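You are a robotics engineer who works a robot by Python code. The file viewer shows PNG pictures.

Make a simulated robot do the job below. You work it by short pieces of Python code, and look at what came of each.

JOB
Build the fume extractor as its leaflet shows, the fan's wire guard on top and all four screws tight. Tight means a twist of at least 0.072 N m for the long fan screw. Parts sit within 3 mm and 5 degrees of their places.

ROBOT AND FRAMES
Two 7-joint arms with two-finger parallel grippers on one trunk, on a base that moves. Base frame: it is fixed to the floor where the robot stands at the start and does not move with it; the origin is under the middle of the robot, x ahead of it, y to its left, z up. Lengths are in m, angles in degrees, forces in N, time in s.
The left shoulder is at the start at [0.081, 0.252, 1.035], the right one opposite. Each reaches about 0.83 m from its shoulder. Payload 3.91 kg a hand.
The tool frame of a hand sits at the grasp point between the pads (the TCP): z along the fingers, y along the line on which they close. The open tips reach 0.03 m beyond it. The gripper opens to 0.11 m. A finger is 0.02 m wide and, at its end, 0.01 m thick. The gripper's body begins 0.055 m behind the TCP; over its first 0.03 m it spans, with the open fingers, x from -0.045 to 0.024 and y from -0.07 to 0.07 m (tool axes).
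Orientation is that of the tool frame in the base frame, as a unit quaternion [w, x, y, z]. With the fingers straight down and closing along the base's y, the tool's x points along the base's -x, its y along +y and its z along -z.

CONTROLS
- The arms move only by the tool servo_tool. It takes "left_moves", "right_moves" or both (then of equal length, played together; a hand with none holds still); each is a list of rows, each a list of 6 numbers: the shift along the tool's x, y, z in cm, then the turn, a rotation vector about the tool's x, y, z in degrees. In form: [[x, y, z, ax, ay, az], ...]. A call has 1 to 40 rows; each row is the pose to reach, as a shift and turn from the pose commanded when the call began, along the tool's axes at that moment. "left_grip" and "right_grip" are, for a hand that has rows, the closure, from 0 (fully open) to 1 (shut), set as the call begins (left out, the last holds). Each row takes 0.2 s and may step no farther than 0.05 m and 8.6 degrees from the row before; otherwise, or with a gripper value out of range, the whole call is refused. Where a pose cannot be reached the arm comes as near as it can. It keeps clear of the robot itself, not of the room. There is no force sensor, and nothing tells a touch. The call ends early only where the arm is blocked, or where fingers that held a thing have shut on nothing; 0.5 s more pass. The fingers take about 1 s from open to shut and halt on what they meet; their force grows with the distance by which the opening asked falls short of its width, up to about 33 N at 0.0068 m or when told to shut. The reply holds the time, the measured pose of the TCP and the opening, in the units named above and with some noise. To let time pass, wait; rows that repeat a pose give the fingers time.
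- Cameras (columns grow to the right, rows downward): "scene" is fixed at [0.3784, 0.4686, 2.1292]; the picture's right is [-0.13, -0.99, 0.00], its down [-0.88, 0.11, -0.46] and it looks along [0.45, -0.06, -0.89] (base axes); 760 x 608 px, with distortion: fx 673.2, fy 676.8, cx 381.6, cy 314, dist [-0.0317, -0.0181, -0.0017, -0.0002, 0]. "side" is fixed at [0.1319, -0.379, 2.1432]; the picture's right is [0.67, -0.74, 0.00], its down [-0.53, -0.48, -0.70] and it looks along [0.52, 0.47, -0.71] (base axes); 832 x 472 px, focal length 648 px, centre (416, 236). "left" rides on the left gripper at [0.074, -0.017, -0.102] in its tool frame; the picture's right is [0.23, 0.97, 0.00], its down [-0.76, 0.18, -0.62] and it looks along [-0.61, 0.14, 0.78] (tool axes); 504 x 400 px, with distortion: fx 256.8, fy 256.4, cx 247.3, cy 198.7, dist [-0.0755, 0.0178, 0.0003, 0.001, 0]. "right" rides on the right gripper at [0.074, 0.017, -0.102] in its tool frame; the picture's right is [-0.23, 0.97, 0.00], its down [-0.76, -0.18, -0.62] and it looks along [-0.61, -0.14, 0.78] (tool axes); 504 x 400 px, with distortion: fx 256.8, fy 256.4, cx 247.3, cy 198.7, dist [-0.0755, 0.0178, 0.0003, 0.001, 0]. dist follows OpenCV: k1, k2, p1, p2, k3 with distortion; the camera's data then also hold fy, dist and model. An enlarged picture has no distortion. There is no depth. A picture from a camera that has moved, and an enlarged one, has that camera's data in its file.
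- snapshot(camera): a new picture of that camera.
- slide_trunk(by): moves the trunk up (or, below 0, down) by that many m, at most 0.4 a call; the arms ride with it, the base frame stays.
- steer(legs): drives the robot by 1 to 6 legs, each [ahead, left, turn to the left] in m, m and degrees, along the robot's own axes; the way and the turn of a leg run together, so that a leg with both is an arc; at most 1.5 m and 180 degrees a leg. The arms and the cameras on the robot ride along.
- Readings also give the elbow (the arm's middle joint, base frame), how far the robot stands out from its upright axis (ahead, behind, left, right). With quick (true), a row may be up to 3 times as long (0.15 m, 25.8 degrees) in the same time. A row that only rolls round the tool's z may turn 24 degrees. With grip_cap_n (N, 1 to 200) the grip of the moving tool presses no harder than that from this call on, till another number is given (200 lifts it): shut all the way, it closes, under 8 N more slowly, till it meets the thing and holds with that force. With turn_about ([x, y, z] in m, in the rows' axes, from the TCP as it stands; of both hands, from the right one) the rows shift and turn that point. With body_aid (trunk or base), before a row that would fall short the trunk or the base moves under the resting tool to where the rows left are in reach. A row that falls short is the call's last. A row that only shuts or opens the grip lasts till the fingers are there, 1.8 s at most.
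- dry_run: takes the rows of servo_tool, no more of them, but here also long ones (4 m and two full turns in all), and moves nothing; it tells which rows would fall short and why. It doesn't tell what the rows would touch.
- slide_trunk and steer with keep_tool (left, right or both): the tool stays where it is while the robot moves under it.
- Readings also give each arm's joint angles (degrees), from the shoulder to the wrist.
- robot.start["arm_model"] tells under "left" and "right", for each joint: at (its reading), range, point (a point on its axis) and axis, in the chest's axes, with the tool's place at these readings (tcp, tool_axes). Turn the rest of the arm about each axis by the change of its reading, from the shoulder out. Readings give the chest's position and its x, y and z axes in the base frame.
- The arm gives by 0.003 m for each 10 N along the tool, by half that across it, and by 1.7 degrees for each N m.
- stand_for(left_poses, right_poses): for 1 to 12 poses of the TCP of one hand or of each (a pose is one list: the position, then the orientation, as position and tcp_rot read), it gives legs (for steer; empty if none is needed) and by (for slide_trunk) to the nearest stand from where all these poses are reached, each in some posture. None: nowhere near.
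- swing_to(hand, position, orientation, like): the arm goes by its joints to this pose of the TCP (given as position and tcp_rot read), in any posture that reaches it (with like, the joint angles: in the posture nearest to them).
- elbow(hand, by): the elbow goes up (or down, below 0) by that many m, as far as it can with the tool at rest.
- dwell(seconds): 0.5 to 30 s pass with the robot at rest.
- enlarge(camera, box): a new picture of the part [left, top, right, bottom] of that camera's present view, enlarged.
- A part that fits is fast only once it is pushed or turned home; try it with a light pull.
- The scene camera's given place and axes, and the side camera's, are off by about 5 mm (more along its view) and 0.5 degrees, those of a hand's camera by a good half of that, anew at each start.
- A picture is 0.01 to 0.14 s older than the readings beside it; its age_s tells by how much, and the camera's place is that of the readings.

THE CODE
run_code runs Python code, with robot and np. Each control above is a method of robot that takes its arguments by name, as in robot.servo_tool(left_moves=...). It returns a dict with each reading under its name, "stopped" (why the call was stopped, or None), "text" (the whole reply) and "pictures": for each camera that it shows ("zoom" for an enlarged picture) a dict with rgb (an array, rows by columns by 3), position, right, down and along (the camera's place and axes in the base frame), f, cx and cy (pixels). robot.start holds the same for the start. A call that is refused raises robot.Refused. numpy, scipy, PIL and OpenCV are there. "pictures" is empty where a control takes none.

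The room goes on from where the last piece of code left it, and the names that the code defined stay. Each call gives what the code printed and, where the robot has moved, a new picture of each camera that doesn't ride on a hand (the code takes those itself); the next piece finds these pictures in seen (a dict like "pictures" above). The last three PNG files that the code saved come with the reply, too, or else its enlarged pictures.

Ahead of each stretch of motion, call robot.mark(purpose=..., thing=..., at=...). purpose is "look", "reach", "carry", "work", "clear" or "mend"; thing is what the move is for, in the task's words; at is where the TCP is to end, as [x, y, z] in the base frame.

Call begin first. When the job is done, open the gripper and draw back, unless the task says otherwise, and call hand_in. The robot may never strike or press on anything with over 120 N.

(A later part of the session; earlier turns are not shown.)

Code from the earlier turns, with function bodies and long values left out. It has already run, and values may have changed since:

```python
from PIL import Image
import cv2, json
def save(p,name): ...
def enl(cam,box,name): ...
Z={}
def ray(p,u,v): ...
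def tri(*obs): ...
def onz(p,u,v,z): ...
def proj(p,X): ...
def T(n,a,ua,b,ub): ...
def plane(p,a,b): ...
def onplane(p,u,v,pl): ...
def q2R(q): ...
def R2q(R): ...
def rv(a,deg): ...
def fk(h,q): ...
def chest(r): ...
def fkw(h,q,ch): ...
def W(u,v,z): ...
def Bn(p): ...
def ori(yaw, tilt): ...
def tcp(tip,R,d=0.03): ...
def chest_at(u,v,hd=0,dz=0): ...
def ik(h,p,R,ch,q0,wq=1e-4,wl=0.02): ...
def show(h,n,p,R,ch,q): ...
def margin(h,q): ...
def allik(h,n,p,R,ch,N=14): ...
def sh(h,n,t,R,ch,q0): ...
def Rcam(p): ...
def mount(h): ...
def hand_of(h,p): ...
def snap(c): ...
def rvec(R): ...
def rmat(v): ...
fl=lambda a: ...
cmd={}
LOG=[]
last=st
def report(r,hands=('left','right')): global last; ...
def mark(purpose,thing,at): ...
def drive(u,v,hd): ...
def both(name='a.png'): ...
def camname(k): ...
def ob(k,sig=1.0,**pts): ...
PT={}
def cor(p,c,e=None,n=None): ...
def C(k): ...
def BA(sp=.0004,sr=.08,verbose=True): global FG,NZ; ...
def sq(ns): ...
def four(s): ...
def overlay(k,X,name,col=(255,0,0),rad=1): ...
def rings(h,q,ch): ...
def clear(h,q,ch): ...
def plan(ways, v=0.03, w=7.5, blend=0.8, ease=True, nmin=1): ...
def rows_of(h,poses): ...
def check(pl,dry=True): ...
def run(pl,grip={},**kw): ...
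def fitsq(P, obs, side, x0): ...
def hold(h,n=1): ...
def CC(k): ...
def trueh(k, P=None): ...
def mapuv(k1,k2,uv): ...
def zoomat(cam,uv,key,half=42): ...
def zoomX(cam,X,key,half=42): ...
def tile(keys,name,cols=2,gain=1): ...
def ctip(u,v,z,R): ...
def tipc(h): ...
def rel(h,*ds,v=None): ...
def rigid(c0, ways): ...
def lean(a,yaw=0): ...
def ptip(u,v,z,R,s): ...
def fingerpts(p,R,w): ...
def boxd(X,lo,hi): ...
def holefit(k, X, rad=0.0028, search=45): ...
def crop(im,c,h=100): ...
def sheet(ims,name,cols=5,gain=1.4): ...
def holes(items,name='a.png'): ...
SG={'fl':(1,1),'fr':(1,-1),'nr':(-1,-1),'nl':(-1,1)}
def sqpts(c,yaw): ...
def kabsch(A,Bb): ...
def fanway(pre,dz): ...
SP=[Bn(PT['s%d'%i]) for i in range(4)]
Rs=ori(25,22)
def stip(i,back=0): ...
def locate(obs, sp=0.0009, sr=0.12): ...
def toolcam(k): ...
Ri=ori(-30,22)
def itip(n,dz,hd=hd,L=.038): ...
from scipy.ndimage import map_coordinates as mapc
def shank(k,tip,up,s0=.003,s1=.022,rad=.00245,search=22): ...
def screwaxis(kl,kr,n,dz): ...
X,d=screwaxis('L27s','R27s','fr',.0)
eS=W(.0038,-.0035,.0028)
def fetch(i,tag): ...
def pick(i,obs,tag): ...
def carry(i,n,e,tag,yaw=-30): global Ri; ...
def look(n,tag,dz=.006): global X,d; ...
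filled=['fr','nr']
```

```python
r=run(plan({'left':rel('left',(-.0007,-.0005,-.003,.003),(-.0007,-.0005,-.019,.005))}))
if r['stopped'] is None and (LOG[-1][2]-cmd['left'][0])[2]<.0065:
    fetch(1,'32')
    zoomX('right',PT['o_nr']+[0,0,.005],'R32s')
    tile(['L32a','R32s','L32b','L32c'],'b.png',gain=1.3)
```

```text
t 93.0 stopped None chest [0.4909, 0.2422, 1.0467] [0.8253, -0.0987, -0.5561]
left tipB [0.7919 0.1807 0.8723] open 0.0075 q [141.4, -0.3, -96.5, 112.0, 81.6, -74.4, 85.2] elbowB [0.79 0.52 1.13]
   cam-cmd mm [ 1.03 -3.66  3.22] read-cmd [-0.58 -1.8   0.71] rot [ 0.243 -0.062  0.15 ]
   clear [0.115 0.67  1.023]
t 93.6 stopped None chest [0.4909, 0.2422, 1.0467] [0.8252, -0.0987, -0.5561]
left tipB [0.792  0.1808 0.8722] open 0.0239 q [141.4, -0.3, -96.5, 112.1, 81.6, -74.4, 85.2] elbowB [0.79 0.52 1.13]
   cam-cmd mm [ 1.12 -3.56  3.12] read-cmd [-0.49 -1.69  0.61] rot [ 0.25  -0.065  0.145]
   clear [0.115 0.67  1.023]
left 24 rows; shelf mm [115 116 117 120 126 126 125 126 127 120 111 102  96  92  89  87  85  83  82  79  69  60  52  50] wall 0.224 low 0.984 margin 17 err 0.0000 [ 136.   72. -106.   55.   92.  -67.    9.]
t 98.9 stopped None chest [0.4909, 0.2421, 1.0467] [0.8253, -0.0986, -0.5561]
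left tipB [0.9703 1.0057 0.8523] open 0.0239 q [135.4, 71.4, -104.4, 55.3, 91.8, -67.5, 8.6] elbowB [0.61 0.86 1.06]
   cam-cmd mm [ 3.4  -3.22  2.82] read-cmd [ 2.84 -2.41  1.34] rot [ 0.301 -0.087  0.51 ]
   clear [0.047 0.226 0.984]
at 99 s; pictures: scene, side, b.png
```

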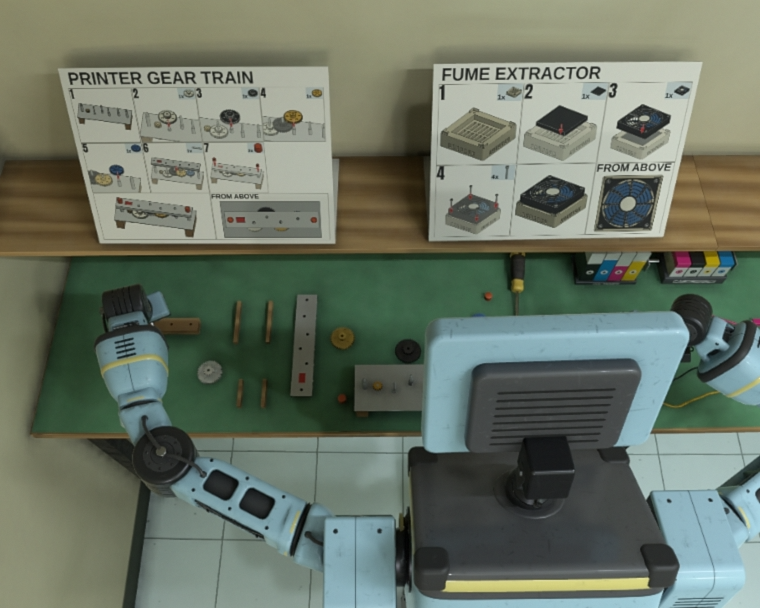

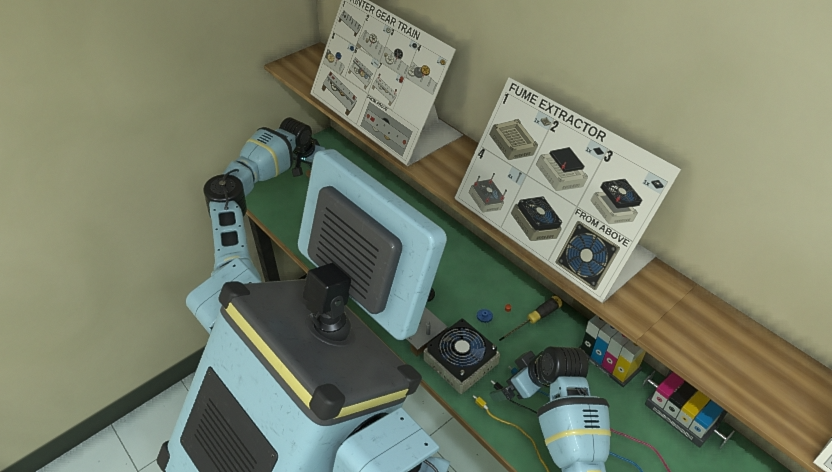

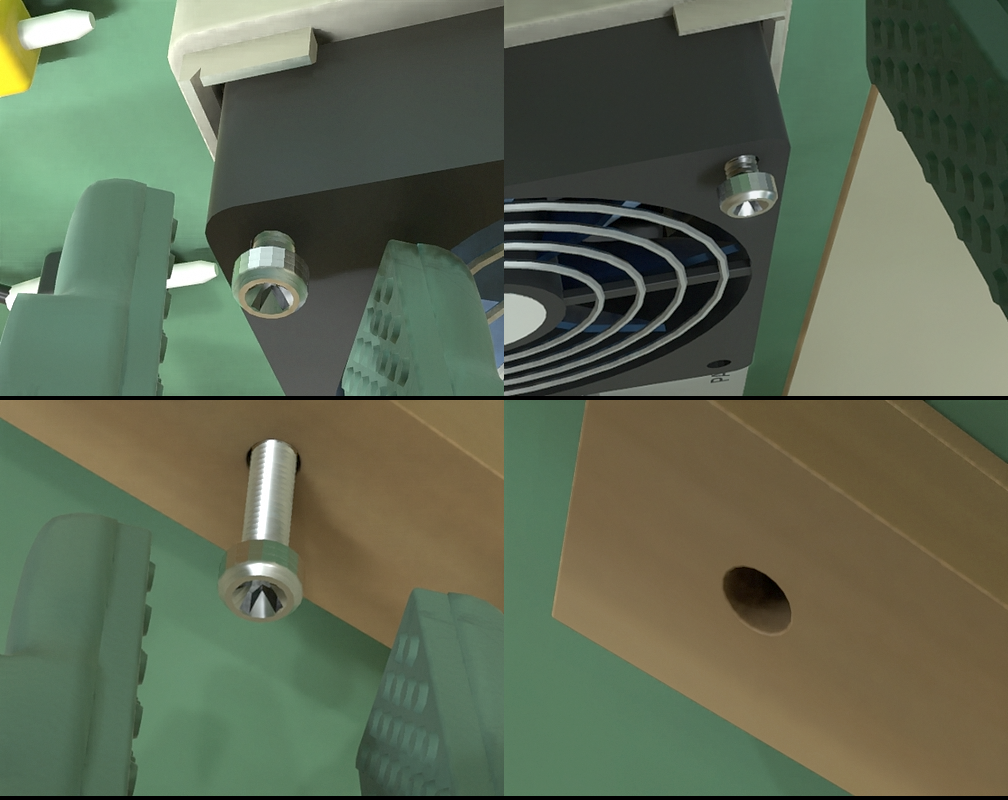

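```python
pick(1,[('s1','L32b',261,199,1),('blk_fr','L32c',48,215,1)],'33')
carry(1,'fl',W(.001,-.0022,.003),'33')
```

```text
locate left [ 1.4  -0.11 -0.71  0.02 -0.02 -0.02] res [-0.3 -0.   0.2  0. ]
err [ 4.9672 -3.2882  2.189 ]
t 99.9 stopped None chest [0.491, 0.2422, 1.0467] [0.8252, -0.0986, -0.5562]
left tipB [0.9749 1.0076 0.8358] open 0.0239 q [132.8, 70.3, -104.2, 53.2, 93.1, -65.4, 7.7] elbowB [0.62 0.85 1.05]
   cam-cmd mm [ 3.11 -3.97  1.96] read-cmd [ 2.73 -2.47  0.81] rot [ 0.243 -0.008  0.452]
   clear [0.054 0.223 0.971]
t 100.6 stopped None chest [0.4909, 0.2422, 1.0467] [0.8253, -0.0986, -0.5561]
left tipB [0.9748 1.0078 0.8358] open 0.0079 q [132.8, 70.3, -104.2, 53.1, 93.1, -65.4, 7.7] elbowB [0.62 0.85 1.05]
   cam-cmd mm [ 2.98 -3.85  1.96] read-cmd [ 2.51 -2.29  0.81] rot [ 0.237 -0.01   0.438]
   clear [0.054 0.223 0.972]
left 25 rows; shelf mm [ 53  48  43  41  47  58  71  77  77  78  79  80  82  84  87  90  94  97 100  94  90  87  85  83  83] wall 0.221 low 0.974 margin 24 err 0.0000 [135.  21. -90. 110.  82. -79.  62.]
t 106.1 stopped None chest [0.4909, 0.2422, 1.0466] [0.8252, -0.0986, -0.5561]
left tipB [0.8949 0.2856 0.904 ] open 0.0079 q [141.9, 20.0, -97.1, 110.2, 86.2, -72.3, 62.2] elbowB [0.78 0.63 1.14]
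   cam-cmd mm [ 1.12 -4.53  4.12] read-cmd [-0.61 -1.84  1.93] rot [ 0.255 -0.092  0.314]
   clear [0.085 0.553 1.045]
L33 p_fl [237.3 209.6] 1.37 0.94
locate left [-0.08  1.57 -0.67  0.08  0.02  0.05] res [ 0.2 -0.1]
err [ 0.0008 -0.0029  0.0033] tip above 0.03766791683032855
locate right [-0.25 -0.53  0.36  0.02  0.03  0.  ] res [-0.3 -0.1  0.3  0.1]
tip offset mm [-0.05 -1.58  6.  ] lean deg [0.42 0.42] 0.94 1.03
at 106 s; pictures: scene, side, a.png, b.png
```

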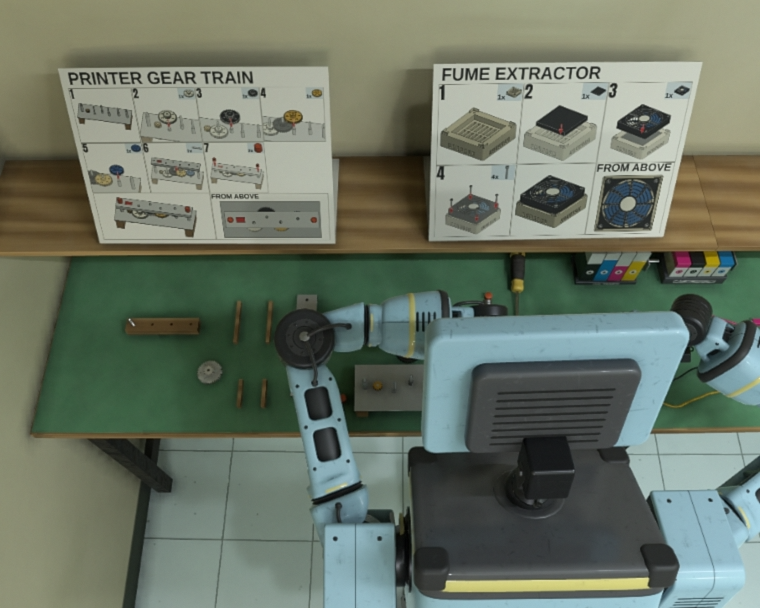

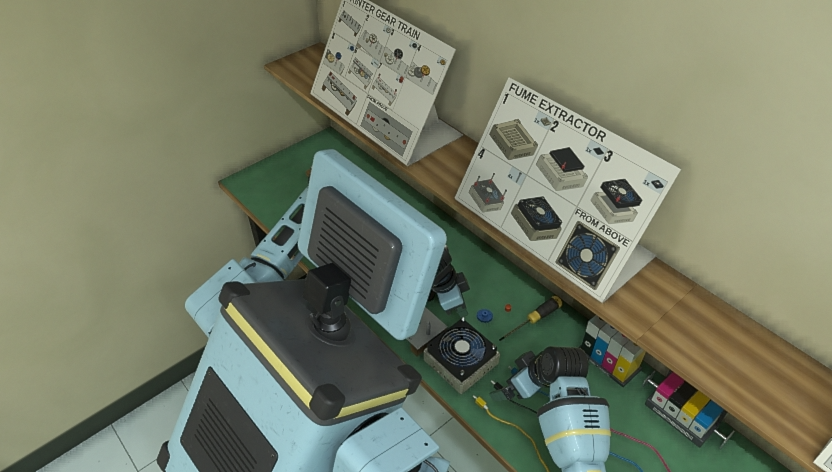

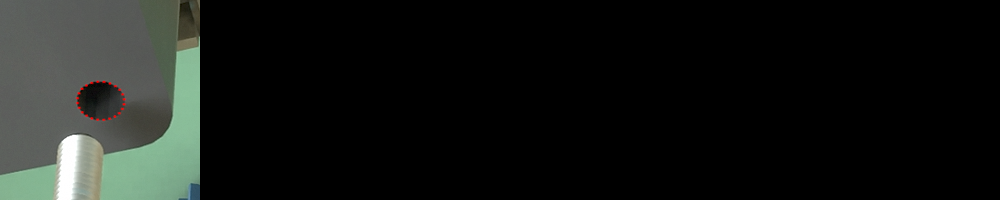

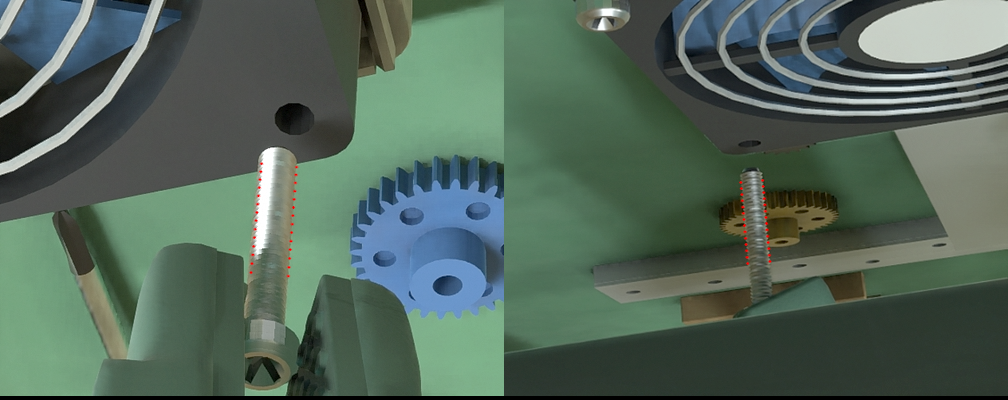

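```python
r=run(plan({'left':rel('left',(0,.0019,-.002,.002),(0,.0019,-.012,.004))}))
zoomX('right',PT['p_fl']+[0,0,.012],'R34s');zoomat('left',(250,125),'L34s',50);tile(['L34s','R34s'],'b.png',gain=1.4)
```

```text
t 107.5 stopped None chest [0.4909, 0.2422, 1.0466] [0.8252, -0.0986, -0.5561]
left tipB [0.8946 0.2898 0.8919] open 0.0079 q [140.8, 20.2, -98.0, 110.8, 84.6, -71.6, 62.8] elbowB [0.79 0.63 1.13]
   cam-cmd mm [ 0.79 -2.3   4.07] read-cmd [ 0.18 -1.93  1.93] rot [ 0.212 -0.115  0.323]
   clear [0.085 0.551 1.034]
at 108 s; pictures: scene, side, b.png
```

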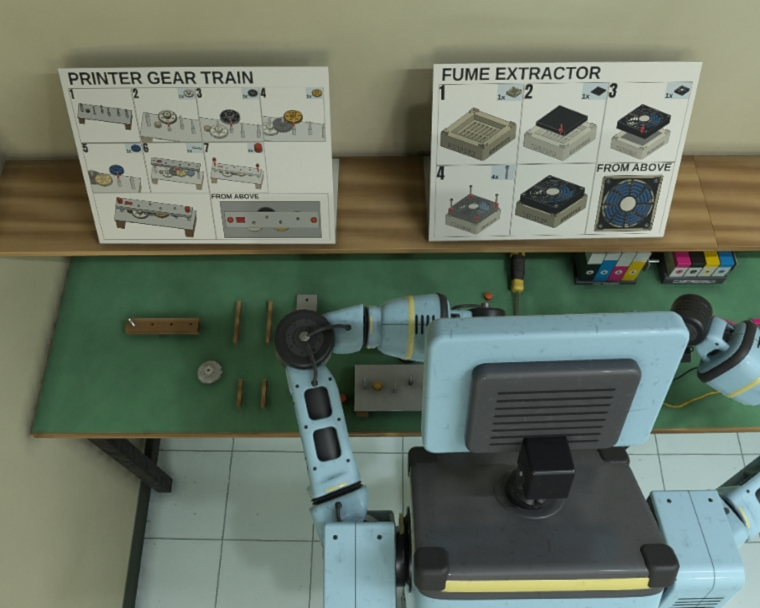

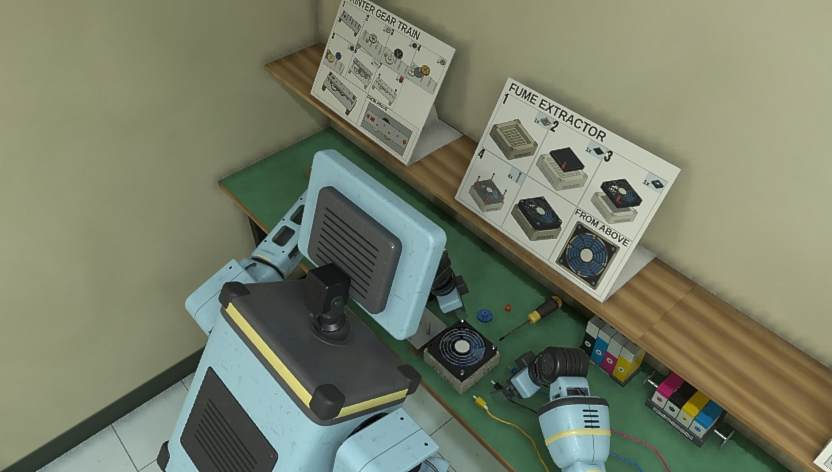

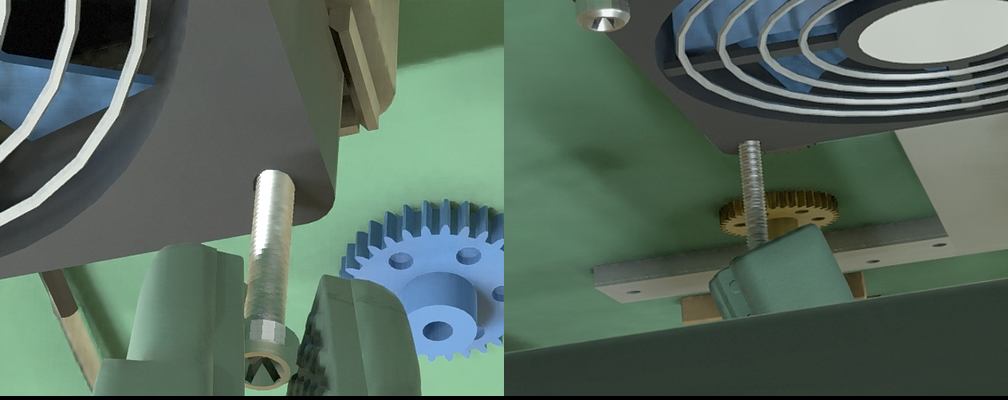

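```python
r=run(plan({'left':rel('left',(0,-.0003,-.0195,.005))}))
filled=['fr','nr','fl']
tst=robot.dry_run(left_moves=rows_of('left',[(tcp(W(.905,.62,.93),Rs),Rs),(tcp(stip(0)-eS,Rs),Rs),(tcp(stip(0)-eS+[0,0,.03],Rs),Rs)]))['text'];print(tst)
if r['stopped'] is None and (LOG[-1][2]-cmd['left'][0])[2]<.0065 and tst.startswith('every'):
    fetch(0,'35')
    zoomX('right',PT['o_fl']+[0,0,.005],'R35s')
    tile(['L35a','R35s','L35b','L35c'],'b.png',gain=1.3)
```

```text
t 108.8 stopped None chest [0.4909, 0.2422, 1.0468] [0.8253, -0.0987, -0.556]
left tipB [0.8947 0.2894 0.8723] open 0.0079 q [139.7, 19.9, -100.2, 111.3, 82.4, -69.6, 64.1] elbowB [0.79 0.63 1.12]
   cam-cmd mm [ 0.91 -2.4   3.88] read-cmd [-0.41 -2.61  1.33] rot [ 0.212 -0.175  0.296]
   clear [0.086 0.551 1.018]
every row is in reach
t 109.4 stopped None chest [0.4909, 0.2422, 1.0468] [0.8253, -0.0987, -0.556]
left tipB [0.8946 0.2892 0.8723] open 0.0238 q [139.7, 19.9, -100.2, 111.3, 82.3, -69.6, 64.1] elbowB [0.79 0.63 1.12]
   cam-cmd mm [ 0.82 -2.53  3.88] read-cmd [-0.59 -2.73  1.33] rot [ 0.217 -0.176  0.308]
   clear [0.086 0.551 1.018]
left 22 rows; shelf mm [ 85  85  89  95 101 106 104 102  99  96  93  91  89  87  86  86  83  75  65  56  48  45] wall 0.178 low 0.983 margin 18 err 0.0000 [ 132.   66. -102.   38.   97.  -68.   -4.]
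t 114.3 stopped None chest [0.4901, 0.2417, 1.0474] [0.8258, -0.0987, -0.5553]
left tipB [0.9706 1.0472 0.8525] open 0.0238 q [131.8, 66.0, -102.2, 38.2, 97.4, -67.5, -3.8] elbowB [0.64 0.84 1.05]
   cam-cmd mm [ 3.67 -3.54  3.02] read-cmd [ 3.18 -3.68  0.67] rot [ 0.234 -0.175  0.328]
   clear [0.044 0.182 0.983]
at 114 s; pictures: scene, side, b.png
```

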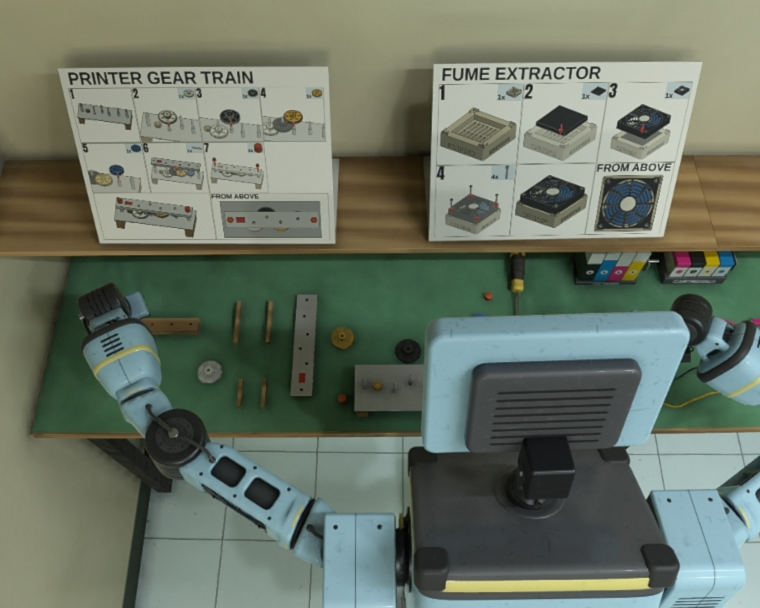

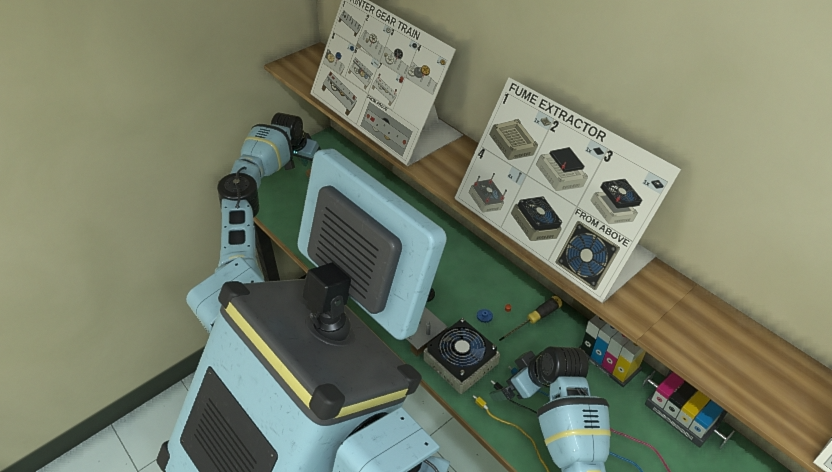

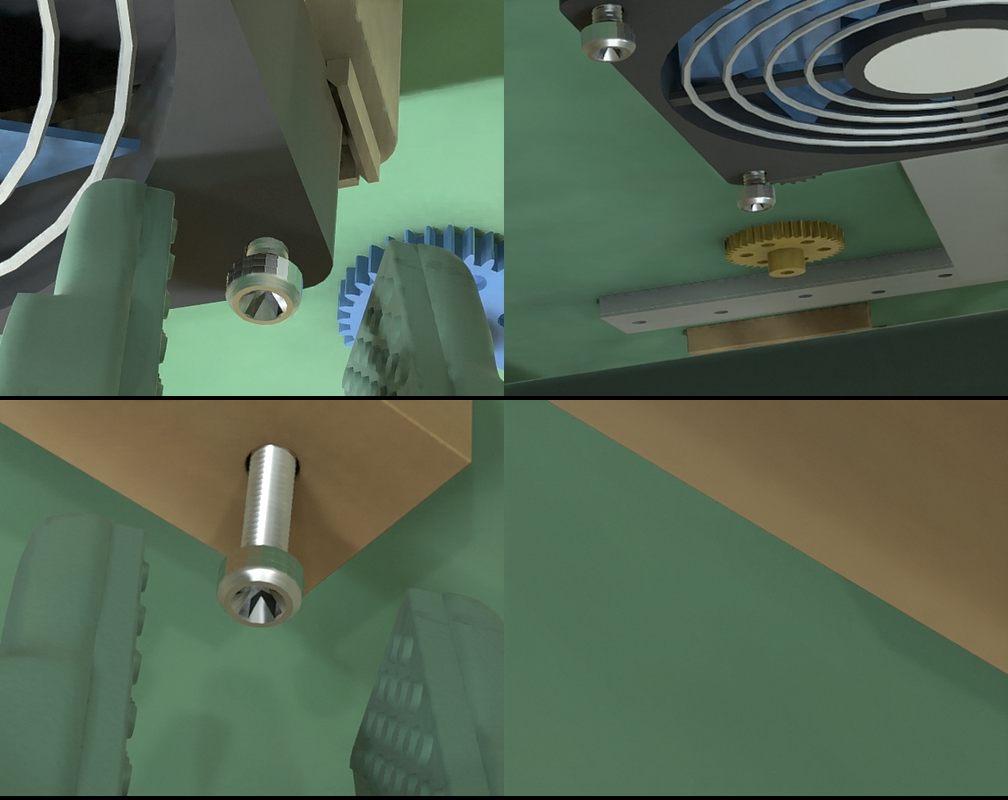

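```python
pick(0,[('s0','L35b',260.5,204.5,1)],'36')
carry(0,'nl',W(.0003,-.0025,.003),'36')
```

```text
locate left [ 0.15 -0.63 -0.17 -0.02  0.   -0.02] res [-0.1 -0. ]
err [ 4.0478 -4.2977  2.8577]
t 115.4 stopped None chest [0.4903, 0.2417, 1.0473] [0.8257, -0.0987, -0.5554]
left tipB [0.9768 1.0509 0.8342] open 0.0238 q [128.2, 63.3, -100.9, 32.8, 99.6, -65.8, -6.6] elbowB [0.65 0.83 1.05]
   cam-cmd mm [ 3.96 -3.47  1.04] read-cmd [ 3.18 -3.21 -0.28] rot [ 0.247 -0.168  0.25 ]
   clear [0.05  0.178 0.969]
t 116.0 stopped None chest [0.4901, 0.2417, 1.0474] [0.8258, -0.0987, -0.5553]
left tipB [0.9769 1.0508 0.8344] open 0.0079 q [128.2, 63.3, -100.9, 32.8, 99.6, -65.8, -6.6] elbowB [0.65 0.83 1.05]
   cam-cmd mm [ 4.01 -3.49  1.19] read-cmd [ 3.18 -3.21 -0.08] rot [ 0.266 -0.197  0.257]
   clear [0.05  0.178 0.969]
left 26 rows; shelf mm [ 48  43  38  36  43  55  67  77  83  84  86  88  91  95  98 105 117 133 143 146 149 150 139 132 126 124] wall 0.174 low 0.972 margin 13 err 0.0000 [139.  19. -90. 128.  83. -81.  81.]
t 121.7 stopped None chest [0.4914, 0.2415, 1.0464] [0.8252, -0.0986, -0.5561]
left tipB [0.7895 0.2869 0.9022] open 0.0079 q [145.2, 18.9, -94.7, 128.2, 85.2, -75.2, 81.5] elbowB [0.78 0.63 1.15]
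   cam-cmd mm [-0.49 -2.83  2.43] read-cmd [-0.2  -1.89  1.96] rot [ 0.198 -0.287  0.375]
   clear [0.128 0.561 1.05 ]
L36 p_nl [241.5 186.9] 1.64 0.96
locate left [ 1.15  0.63  0.62  0.02 -0.07  0.04] res [0.1 0.1]
err [ 0.0008 -0.0021  0.0032] tip above 0.03742510983889191
locate right [-0.2   0.07  0.22  0.02  0.01  0.02] res [0. 0.]
tip offset mm [0.14 0.68 6.  ] lean deg [ 0.07 -0.75] 0.94 1
at 122 s; pictures: scene, side, a.png, b.png
```

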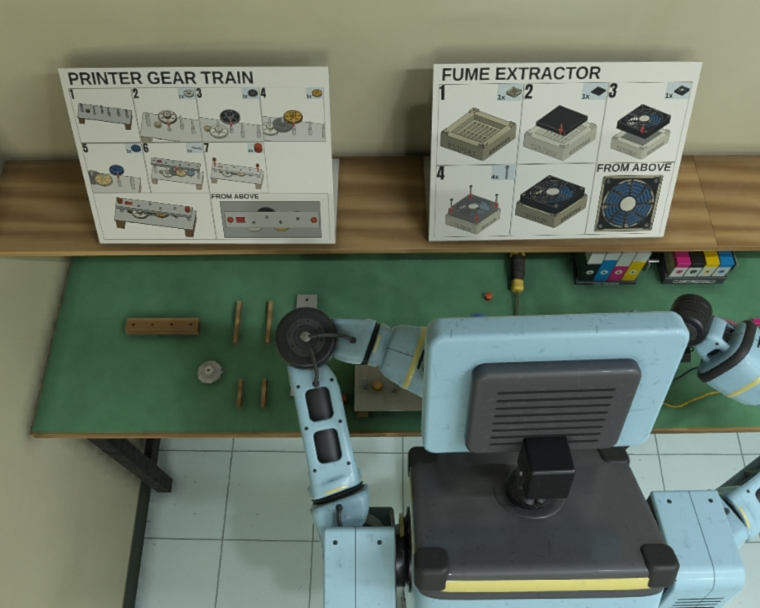

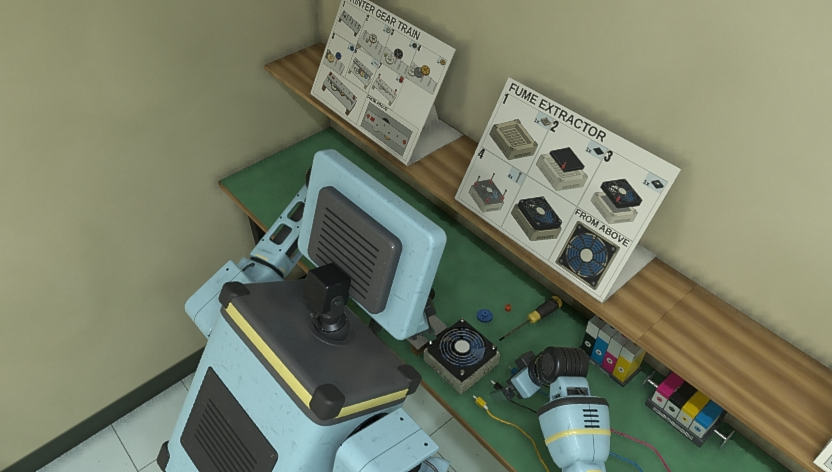

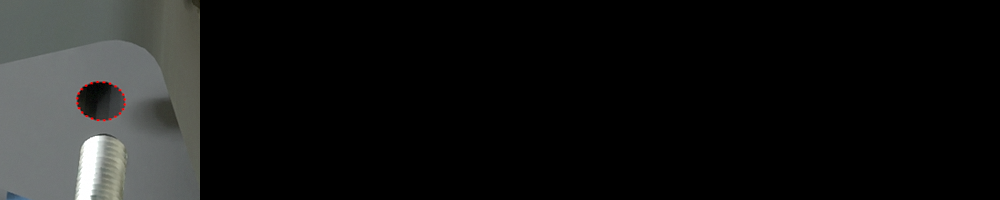

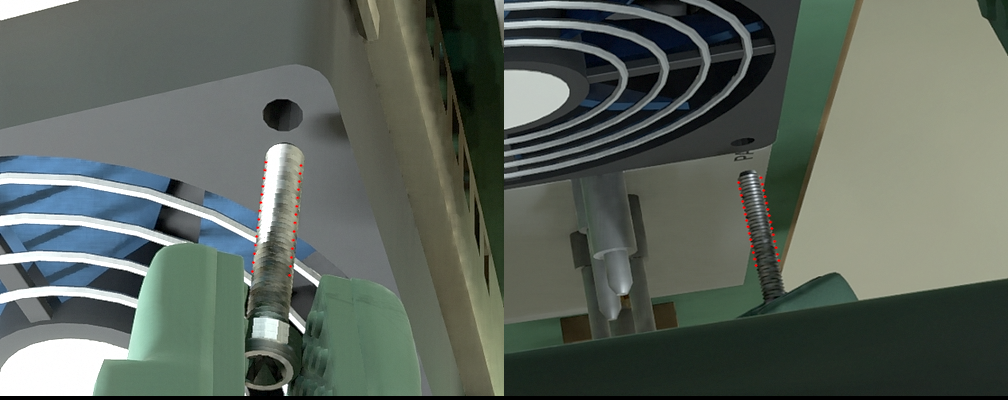

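```python
r=run(plan({'left':rel('left',(-.0001,-.0007,-.003,.003),(-.0001,-.0007,-.012,.004))}))
zoomat('left',(250,125),'L37s',50)
if r['stopped'] is None and (np.array(r['left_position'])-cmd['left'][0])[2]<.004:
    r=run(plan({'left':rel('left',(0,0,-.019,.005))}))
zoomat('left',(250,135),'L38s',50);tile(['L37s','L38s'],'b.png',gain=1.3)
```

```text
t 123.0 stopped None chest [0.4914, 0.2415, 1.0465] [0.8253, -0.0987, -0.5561]
left tipB [0.7913 0.2865 0.8923] open 0.0079 q [145.0, 18.3, -96.7, 128.6, 83.5, -73.8, 82.7] elbowB [0.78 0.62 1.15]
   cam-cmd mm [ 1.38 -2.5   4.47] read-cmd [ 0.02 -3.09  2.16] rot [ 0.185 -0.363  0.324]
   clear [0.127 0.563 1.041]
t 124.5 stopped None chest [0.4914, 0.2415, 1.0465] [0.8253, -0.0987, -0.5561]
left tipB [0.7907 0.2868 0.8724] open 0.0079 q [142.9, 17.8, -98.6, 129.2, 80.0, -73.2, 84.2] elbowB [0.79 0.62 1.14]
   cam-cmd mm [ 0.76 -2.2   3.58] read-cmd [-0.45 -3.35  2.76] rot [ 0.196 -0.318  0.365]
   clear [0.124 0.565 1.024]
at 124 s; pictures: scene, side, b.png
```

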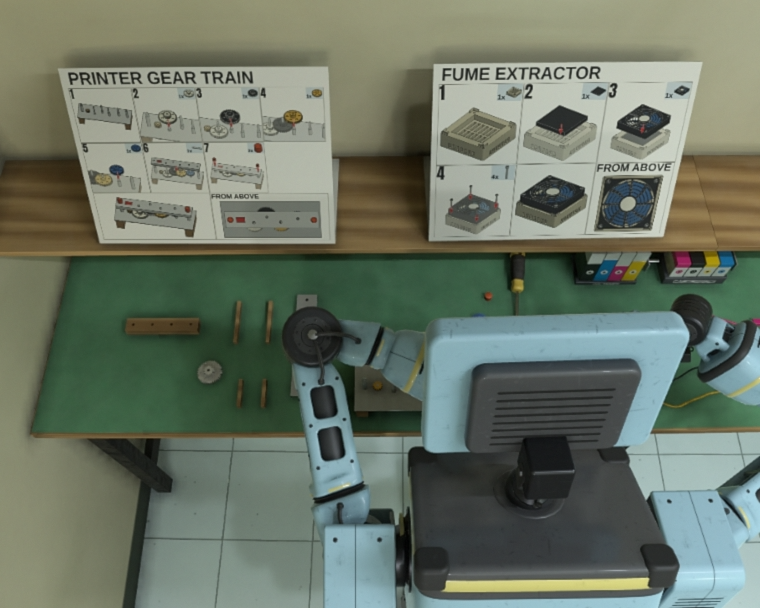

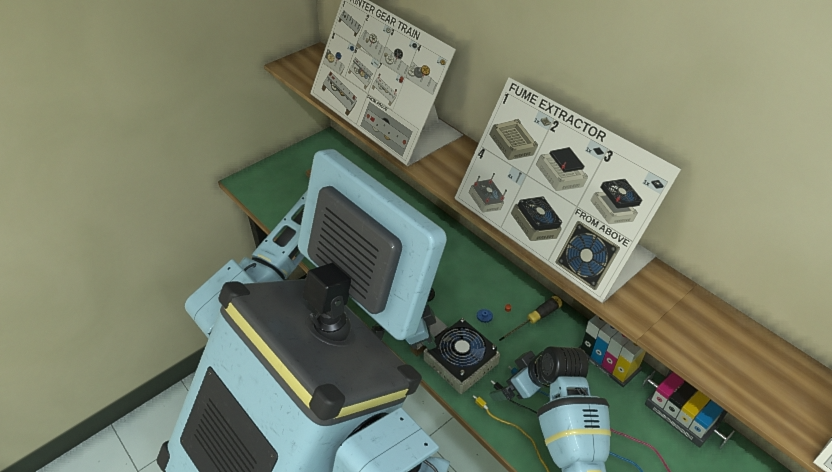

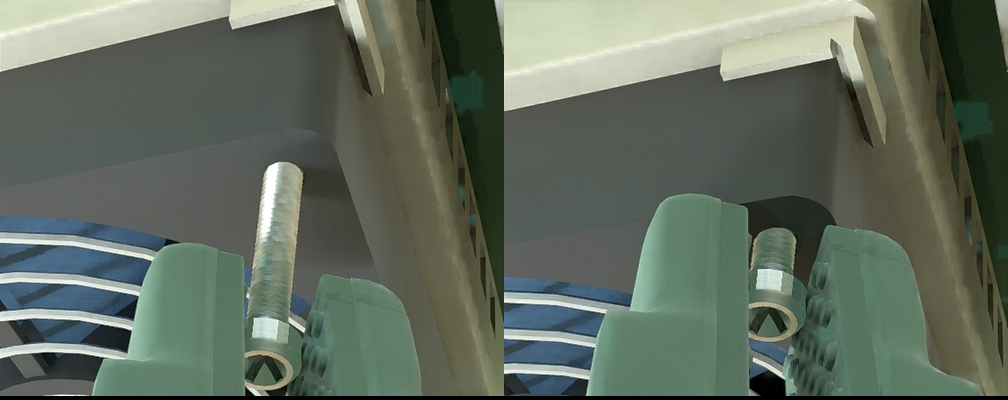

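```python
eL=W(.0008,-.0024,.0031)
t=PT['p_nl']+[0,0,.004]-eL
pl1=plan({'left':[(tipc('left')+W(-.001,.0007,.001),ori(0,10)),(t,ori(45,0))]},w=8.3)
check(pl1)
p,R=pl1['left'][-1]
print(robot.dry_run(left_moves=rows_of('left',pl1['left']+[(p,R@rv([0,0,1],a)) for a in range(20,321,20)]))['text'])
ch=chest(last)
for n in SG:
    q=sh('left',n,PT['p_'+n],ori(-30,0),ch,np.array(last['left_joint angles']));print(clear('left',q,ch))
    q=sh('right',n,PT['p_'+n],ori(60,0),ch,np.array([120,40,-75,110,95,-100,0.]));print(clear('right',q,ch))
```

```text
left 11 rows; shelf mm [123 121 120 118 118 118 120 121 118 114 113] wall 0.568 low 1.025 margin 16 err 0.0000 [ 150.   11. -107.  112.  111.  -71.  138.]
every row is in reach
left hand would fall short: row 24, 25, 26, 27 (row 24: joint 1, 7 at its end (1 is at the shoulder); short by 0.001 m and 68.0 degrees; another posture of the arm reaches the last pose; with body_aid the robot looks for a place from which the rows are in reach)
  left fl [ 140.   10. -102.   90.  106.  -81.   47.] m 30 err 0.0000 elbow [0.8  0.58 1.12] wrist [0.894 0.289 1.086]
(np.float64(0.03155252309093515), np.float64(0.6048680755497569), np.float64(1.0270967034215968))
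  right fl [131.  14. -90.  93.  97. -91.  19.] m 24 err 0.0000 elbow [ 0.8  -0.01  1.08] wrist [0.894 0.289 1.086]
(np.float64(0.030690441412344175), np.float64(0.9100792198511267), np.float64(1.0125005481307578))
  left fr [ 140.   -8. -103.   70.  111.  -81.   45.] m 15 err 0.0000 elbow [0.79 0.47 1.12] wrist [0.895 0.184 1.085]
(np.float64(0.03333750633336947), np.float64(0.7115426282688833), np.float64(1.0273481042726078))
  right fr [126.  31. -85. 103.  94. -96.  13.] m 19 err 0.0000 elbow [ 0.78 -0.1   1.05] wrist [0.895 0.184 1.085]
(np.float64(0.03253981028827717), np.float64(1.0127937504793567), np.float64(0.9961054331350856))
  left nr [136.  -5. -93.  93. 102. -85.  67.] m 18 err 0.0000 elbow [0.8  0.49 1.1 ] wrist [0.79  0.183 1.085]
(np.float64(0.10583482448176357), np.float64(0.7001931520319533), np.float64(1.0211914560667192))
  right nr [ 121.   35.  -78.  126.   95. -100.   31.] m 15 err 0.0000 elbow [ 0.77 -0.12  1.03] wrist [0.79  0.183 1.085]
(np.float64(0.11690670833056388), np.float64(1.0211641038384016), np.float64(0.9721584557939887))
  left nl [142.  13. -98. 111. 105. -80.  66.] m 28 err 0.0000 elbow [0.79 0.59 1.13] wrist [0.789 0.288 1.086]
(np.float64(0.1075603986213785), np.float64(0.5941056100962904), np.float64(1.0295389377584199))
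  right nl [131.  16. -88. 114.  98. -91.  38.] m 24 err 0.0000 elbow [ 0.8  -0.02  1.08] wrist [0.789 0.288 1.085]
(np.float64(0.1061995094447527), np.float64(0.9127484566033276), np.float64(1.0131905368654321))
at 124 s; pictures: scene, side
```

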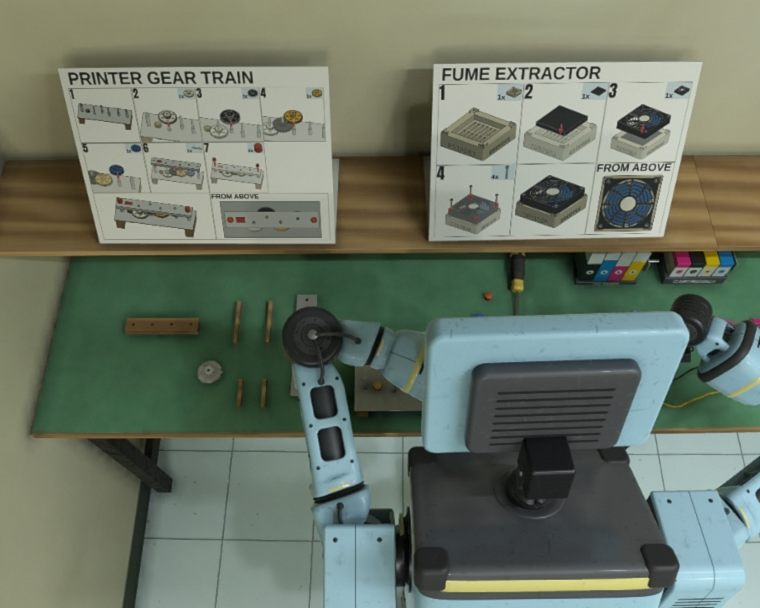

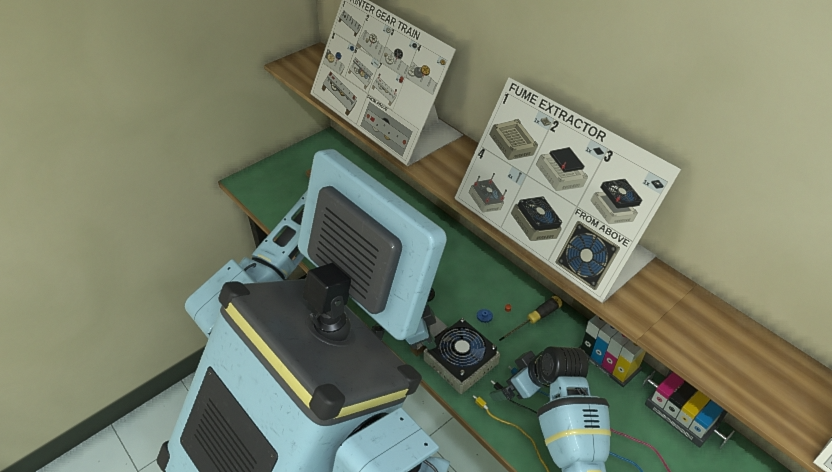

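```python
pl1=plan({'left':[(tipc('left')+W(-.001,.0007,.001),ori(0,10)),(t,ori(60,0))]},w=8.3)
mark('reach','long fan screw',pl1['left'][-1][0])
run(hold('left'),{'left':.018})
r=run(pl1)
def rollrows(a,step=23.5):
    n=int(np.ceil(abs(a)/step))+(1 if abs(a)>60 else 0);s=np.ones(n)
    if abs(a)>60: s[0]=s[-1]=.5
    return [[0,0,0,0,0,float(x)] for x in np.cumsum(s)/s.sum()*a]
print(robot.dry_run(left_moves=rollrows(312))['text'])
Z['L39']=snap('left');zoomat('left',(250,140),'L39s',42);zoomX('right',PT['p_nl']+[0,0,.004],'R39s');zoomX('side',PT['p_nl']+[0,0,.004],'d39s',40)
tile(['L39','L39s','R39s',Z['d39s']['rgb'][36:436,164:668]],'b.png',gain=1.3)
```

```text
t 125.0 stopped None chest [0.4914, 0.2415, 1.0465] [0.8253, -0.0987, -0.5561]
left tipB [0.7906 0.2868 0.8723] open 0.0177 q [142.9, 17.8, -98.6, 129.2, 80.0, -73.2, 84.2] elbowB [0.79 0.62 1.14]
   cam-cmd mm [ 0.66 -2.23  3.48] read-cmd [-0.55 -3.36  2.56] rot [ 0.198 -0.317  0.374]
   clear [0.124 0.565 1.024]
t 128.1 stopped None chest [0.4915, 0.2414, 1.0462] [0.8251, -0.0986, -0.5564]
left tipB [0.7903 0.2871 0.8716] open 0.0177 q [142.6, 12.6, -98.8, 111.5, 105.4, -79.3, 156.1] elbowB [0.79 0.59 1.14]
   cam-cmd mm [ 2.03 -3.44  5.23] read-cmd [ 0.91 -1.14  2.08] rot [ 0.235 -0.012  0.067]
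   clear [0.108 0.594 1.033]
every row is in reach
at 128 s; pictures: scene, side, b.png
```

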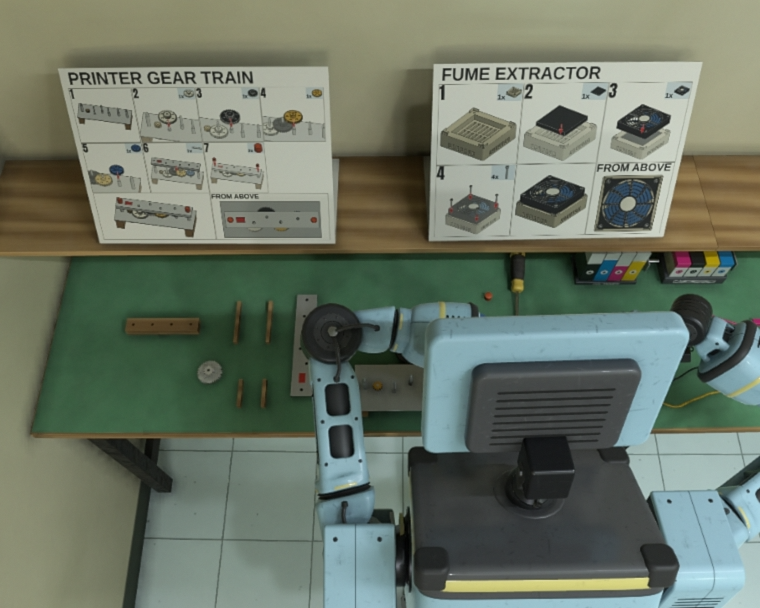

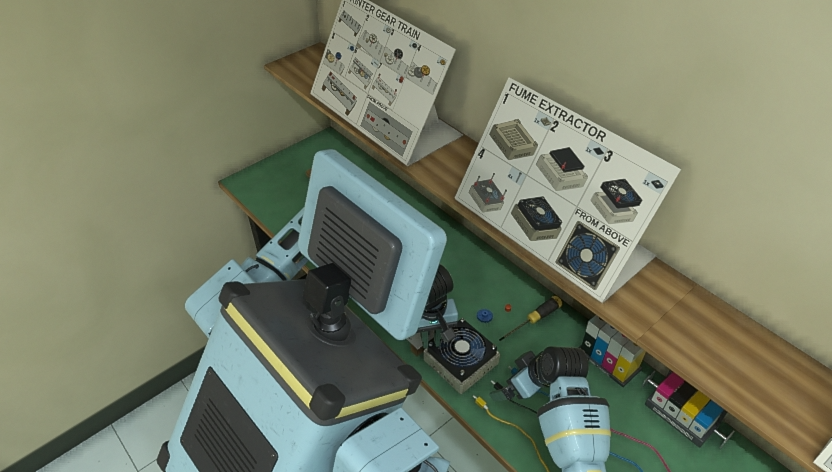

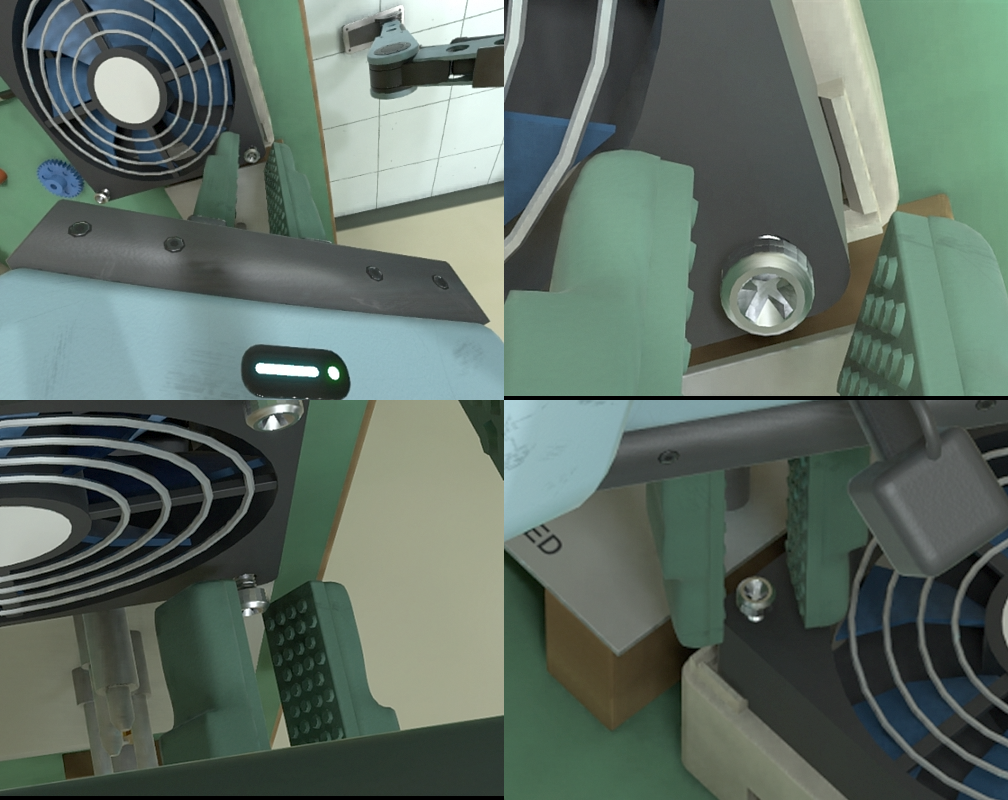

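```python
def circfit(k,X,rad,search=20,sign=0,scales=np.arange(.96,1.041,.005),arc=None,P=None):
    P=C(k) if P is None else P
    g=cv2.GaussianBlur(np.sqrt(Z[k]['rgb'].astype(float)),(0,0),1.0)
    an=np.linspace(0,2*np.pi,72,endpoint=False);c=proj(P,X)
    E=proj(P,X+rad*np.c_[np.cos(an),np.sin(an),0*an])-c
    N=np.c_[np.roll(E[:,1],-1)-np.roll(E[:,1],1),-(np.roll(E[:,0],-1)-np.roll(E[:,0],1))];N/=np.linalg.norm(N,axis=1)[:,None]
    if (N*E).sum()<0: N=-N
    def sc(cs,s,w):
        a=cs[:,None]+E*s+N*w;b=cs[:,None]+E*s-N*w
        d=np.stack([mapc(g[...,j],[a[...,1],a[...,0]],order=1,mode='nearest')-mapc(g[...,j],[b[...,1],b[...,0]],order=1,mode='nearest') for j in range(3)],-1)
        d=np.linalg.norm(d,axis=-1) if sign==0 else sign*d.mean(-1)
        return (np.sign(d)*np.sqrt(np.abs(d))).mean(1)
    gr=np.arange(-search,search+1,1.);cs=c+np.array(np.meshgrid(gr,gr)).reshape(2,-1).T
    c1=cs[np.argmax(sc(cs,1,1.5))];gr=np.arange(-2,2.01,.2);cs=c1+np.array(np.meshgrid(gr,gr)).reshape(2,-1).T
    best=max(((v.max(),s,cs[v.argmax()]) for s in scales for v in [sc(cs,s,1)]),key=lambda x:x[0])
    im=Z[k]['rgb'].copy()
    for e in E[::4]: cv2.circle(im,tuple(int(x*16) for x in best[2]+e*best[1]),10,(255,0,0),-1,cv2.LINE_AA,4)
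    return best[2],best[0],best[1],im
HZ={n:.008 for n in SG}
def head(n): return PT['p_'+n]+[0,0,HZ[n]]
lab=np.mean([PT['p_'+n] for n in SG],0)
ims=[];oo={}
for k,ns in(('L39',['nl','fl']),('R39',['nl','fl','fr','nr']),('d39',['nl','fl','fr','nr'])):
    for n in ns:
        zoomX(camname(k),head(n),k+n,42);c,s,sc_,im=circfit(k+n,head(n),.0035,25);print(k,n,c.round(1),round(s,2),sc_);ims.append(crop(im,c));oo[k+n]=c
for k in('L39','R39'):
    zoomX(camname(k),lab,k+'c',55);c,s,sc_,im=circfit(k+'c',lab,.0176,25,-1);print(k,c,s,sc_);ims.append(cv2.resize(crop(im,c,200),(200,200),interpolation=cv2.INTER_AREA));oo[k+'c']=c
sheet(ims,'a.png',4,1.2);print(Bn(PT['f_c'])-sq(four('f_'))[0])
```

```text
L39 nl [234.2 204.6] 1.43 0.965
L39 fl [228.2 202. ] 1.48 1.04
R39 nl [256.2 183.4] 1.55 0.96
R39 fl [254.8 194.3] 1.66 0.96
R39 fr [252.  197.5] 1.54 0.96
R39 nr [255.8 194. ] 1.7 0.96
d39 nl [412.5 235.8] 1.74 1.0
d39 fl [412.5 242.7] 1.4 1.0350000000000001
d39 fr [412.  235.4] 1.5 1.04
d39 nr [413.7 230.7] 1.47 0.99
L39 [237.5544 201.1227] 2.0724675064917566 0.99
R39 [248.8703 194.9089] 2.1900973213462964 0.97
[-0.0001 -0.0001  0.0002]
at 128 s; pictures: a.png
```

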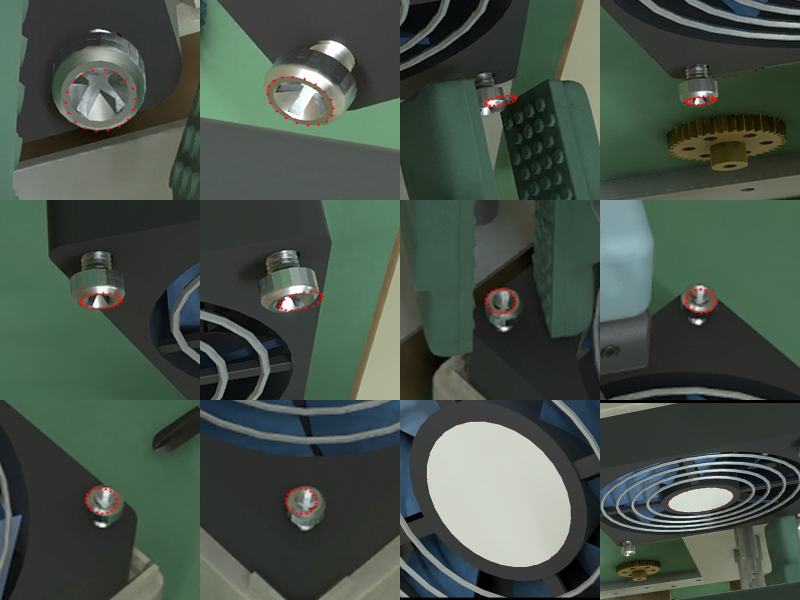

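```python
PT['lab']=lab+[0,0,.0002]
locate([('lab','R39c',*oo['R39c'],.5)])
for z in(.007,.008,.009): print(z,proj(CC('R39s'),PT['p_nl']+[0,0,z]),proj(CC('d39s'),PT['p_nl']+[0,0,z])-[164,36])
p,R=locate([('lab','L39c',*oo['L39c'],.4),(head('nl'),'L39s',263.5,300,1),(head('fl'),'L39fl',233,201,1.5)])
print('tip rel. hole',Bn(p+R[:,2]*.03-PT['p_nl'])*1e3,'head in tool',R.T@(head('nl')-p),'axis',np.degrees(Bn(R[:,2])))
pts=[p+R@[x,y,.03] for x in(-.0097,.0097) for y in(-.0097,.0097)]
im=Z['R39s']['rgb'].copy()
for uv in proj(CC('R39s'),np.array(pts)): cv2.circle(im,(int(uv[0]*16),int(uv[1]*16)),16,(255,0,0),-1,cv2.LINE_AA,4)
Image.fromarray(cv2.resize((255*(im[130:280,140:380]/255.)**.7).astype(np.uint8),None,fx=4,fy=4,interpolation=cv2.INTER_CUBIC)).save('a.png')
```

```text
locate right [-0.18  0.11  0.21  0.02  0.    0.02] res [0. 0.]
0.007 [250.9119 207.6396] [252.7055 193.9653]
0.008 [251.817  211.8974] [252.7539 191.4393]
0.009 [252.724  216.1646] [252.8024 188.911 ]
locate left [-1.2   1.54 -2.01  0.04 -0.02  0.  ] res [ 0.5  0.8  0.4 -1.3 -2.1 -0.7]
tip rel. hole [0.0093 0.3903 4.1801] head in tool [ 0.0003 -0.0002  0.0262] axis [  0.2271  -0.0642 -57.2953]
at 128 s; pictures: a.png
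```

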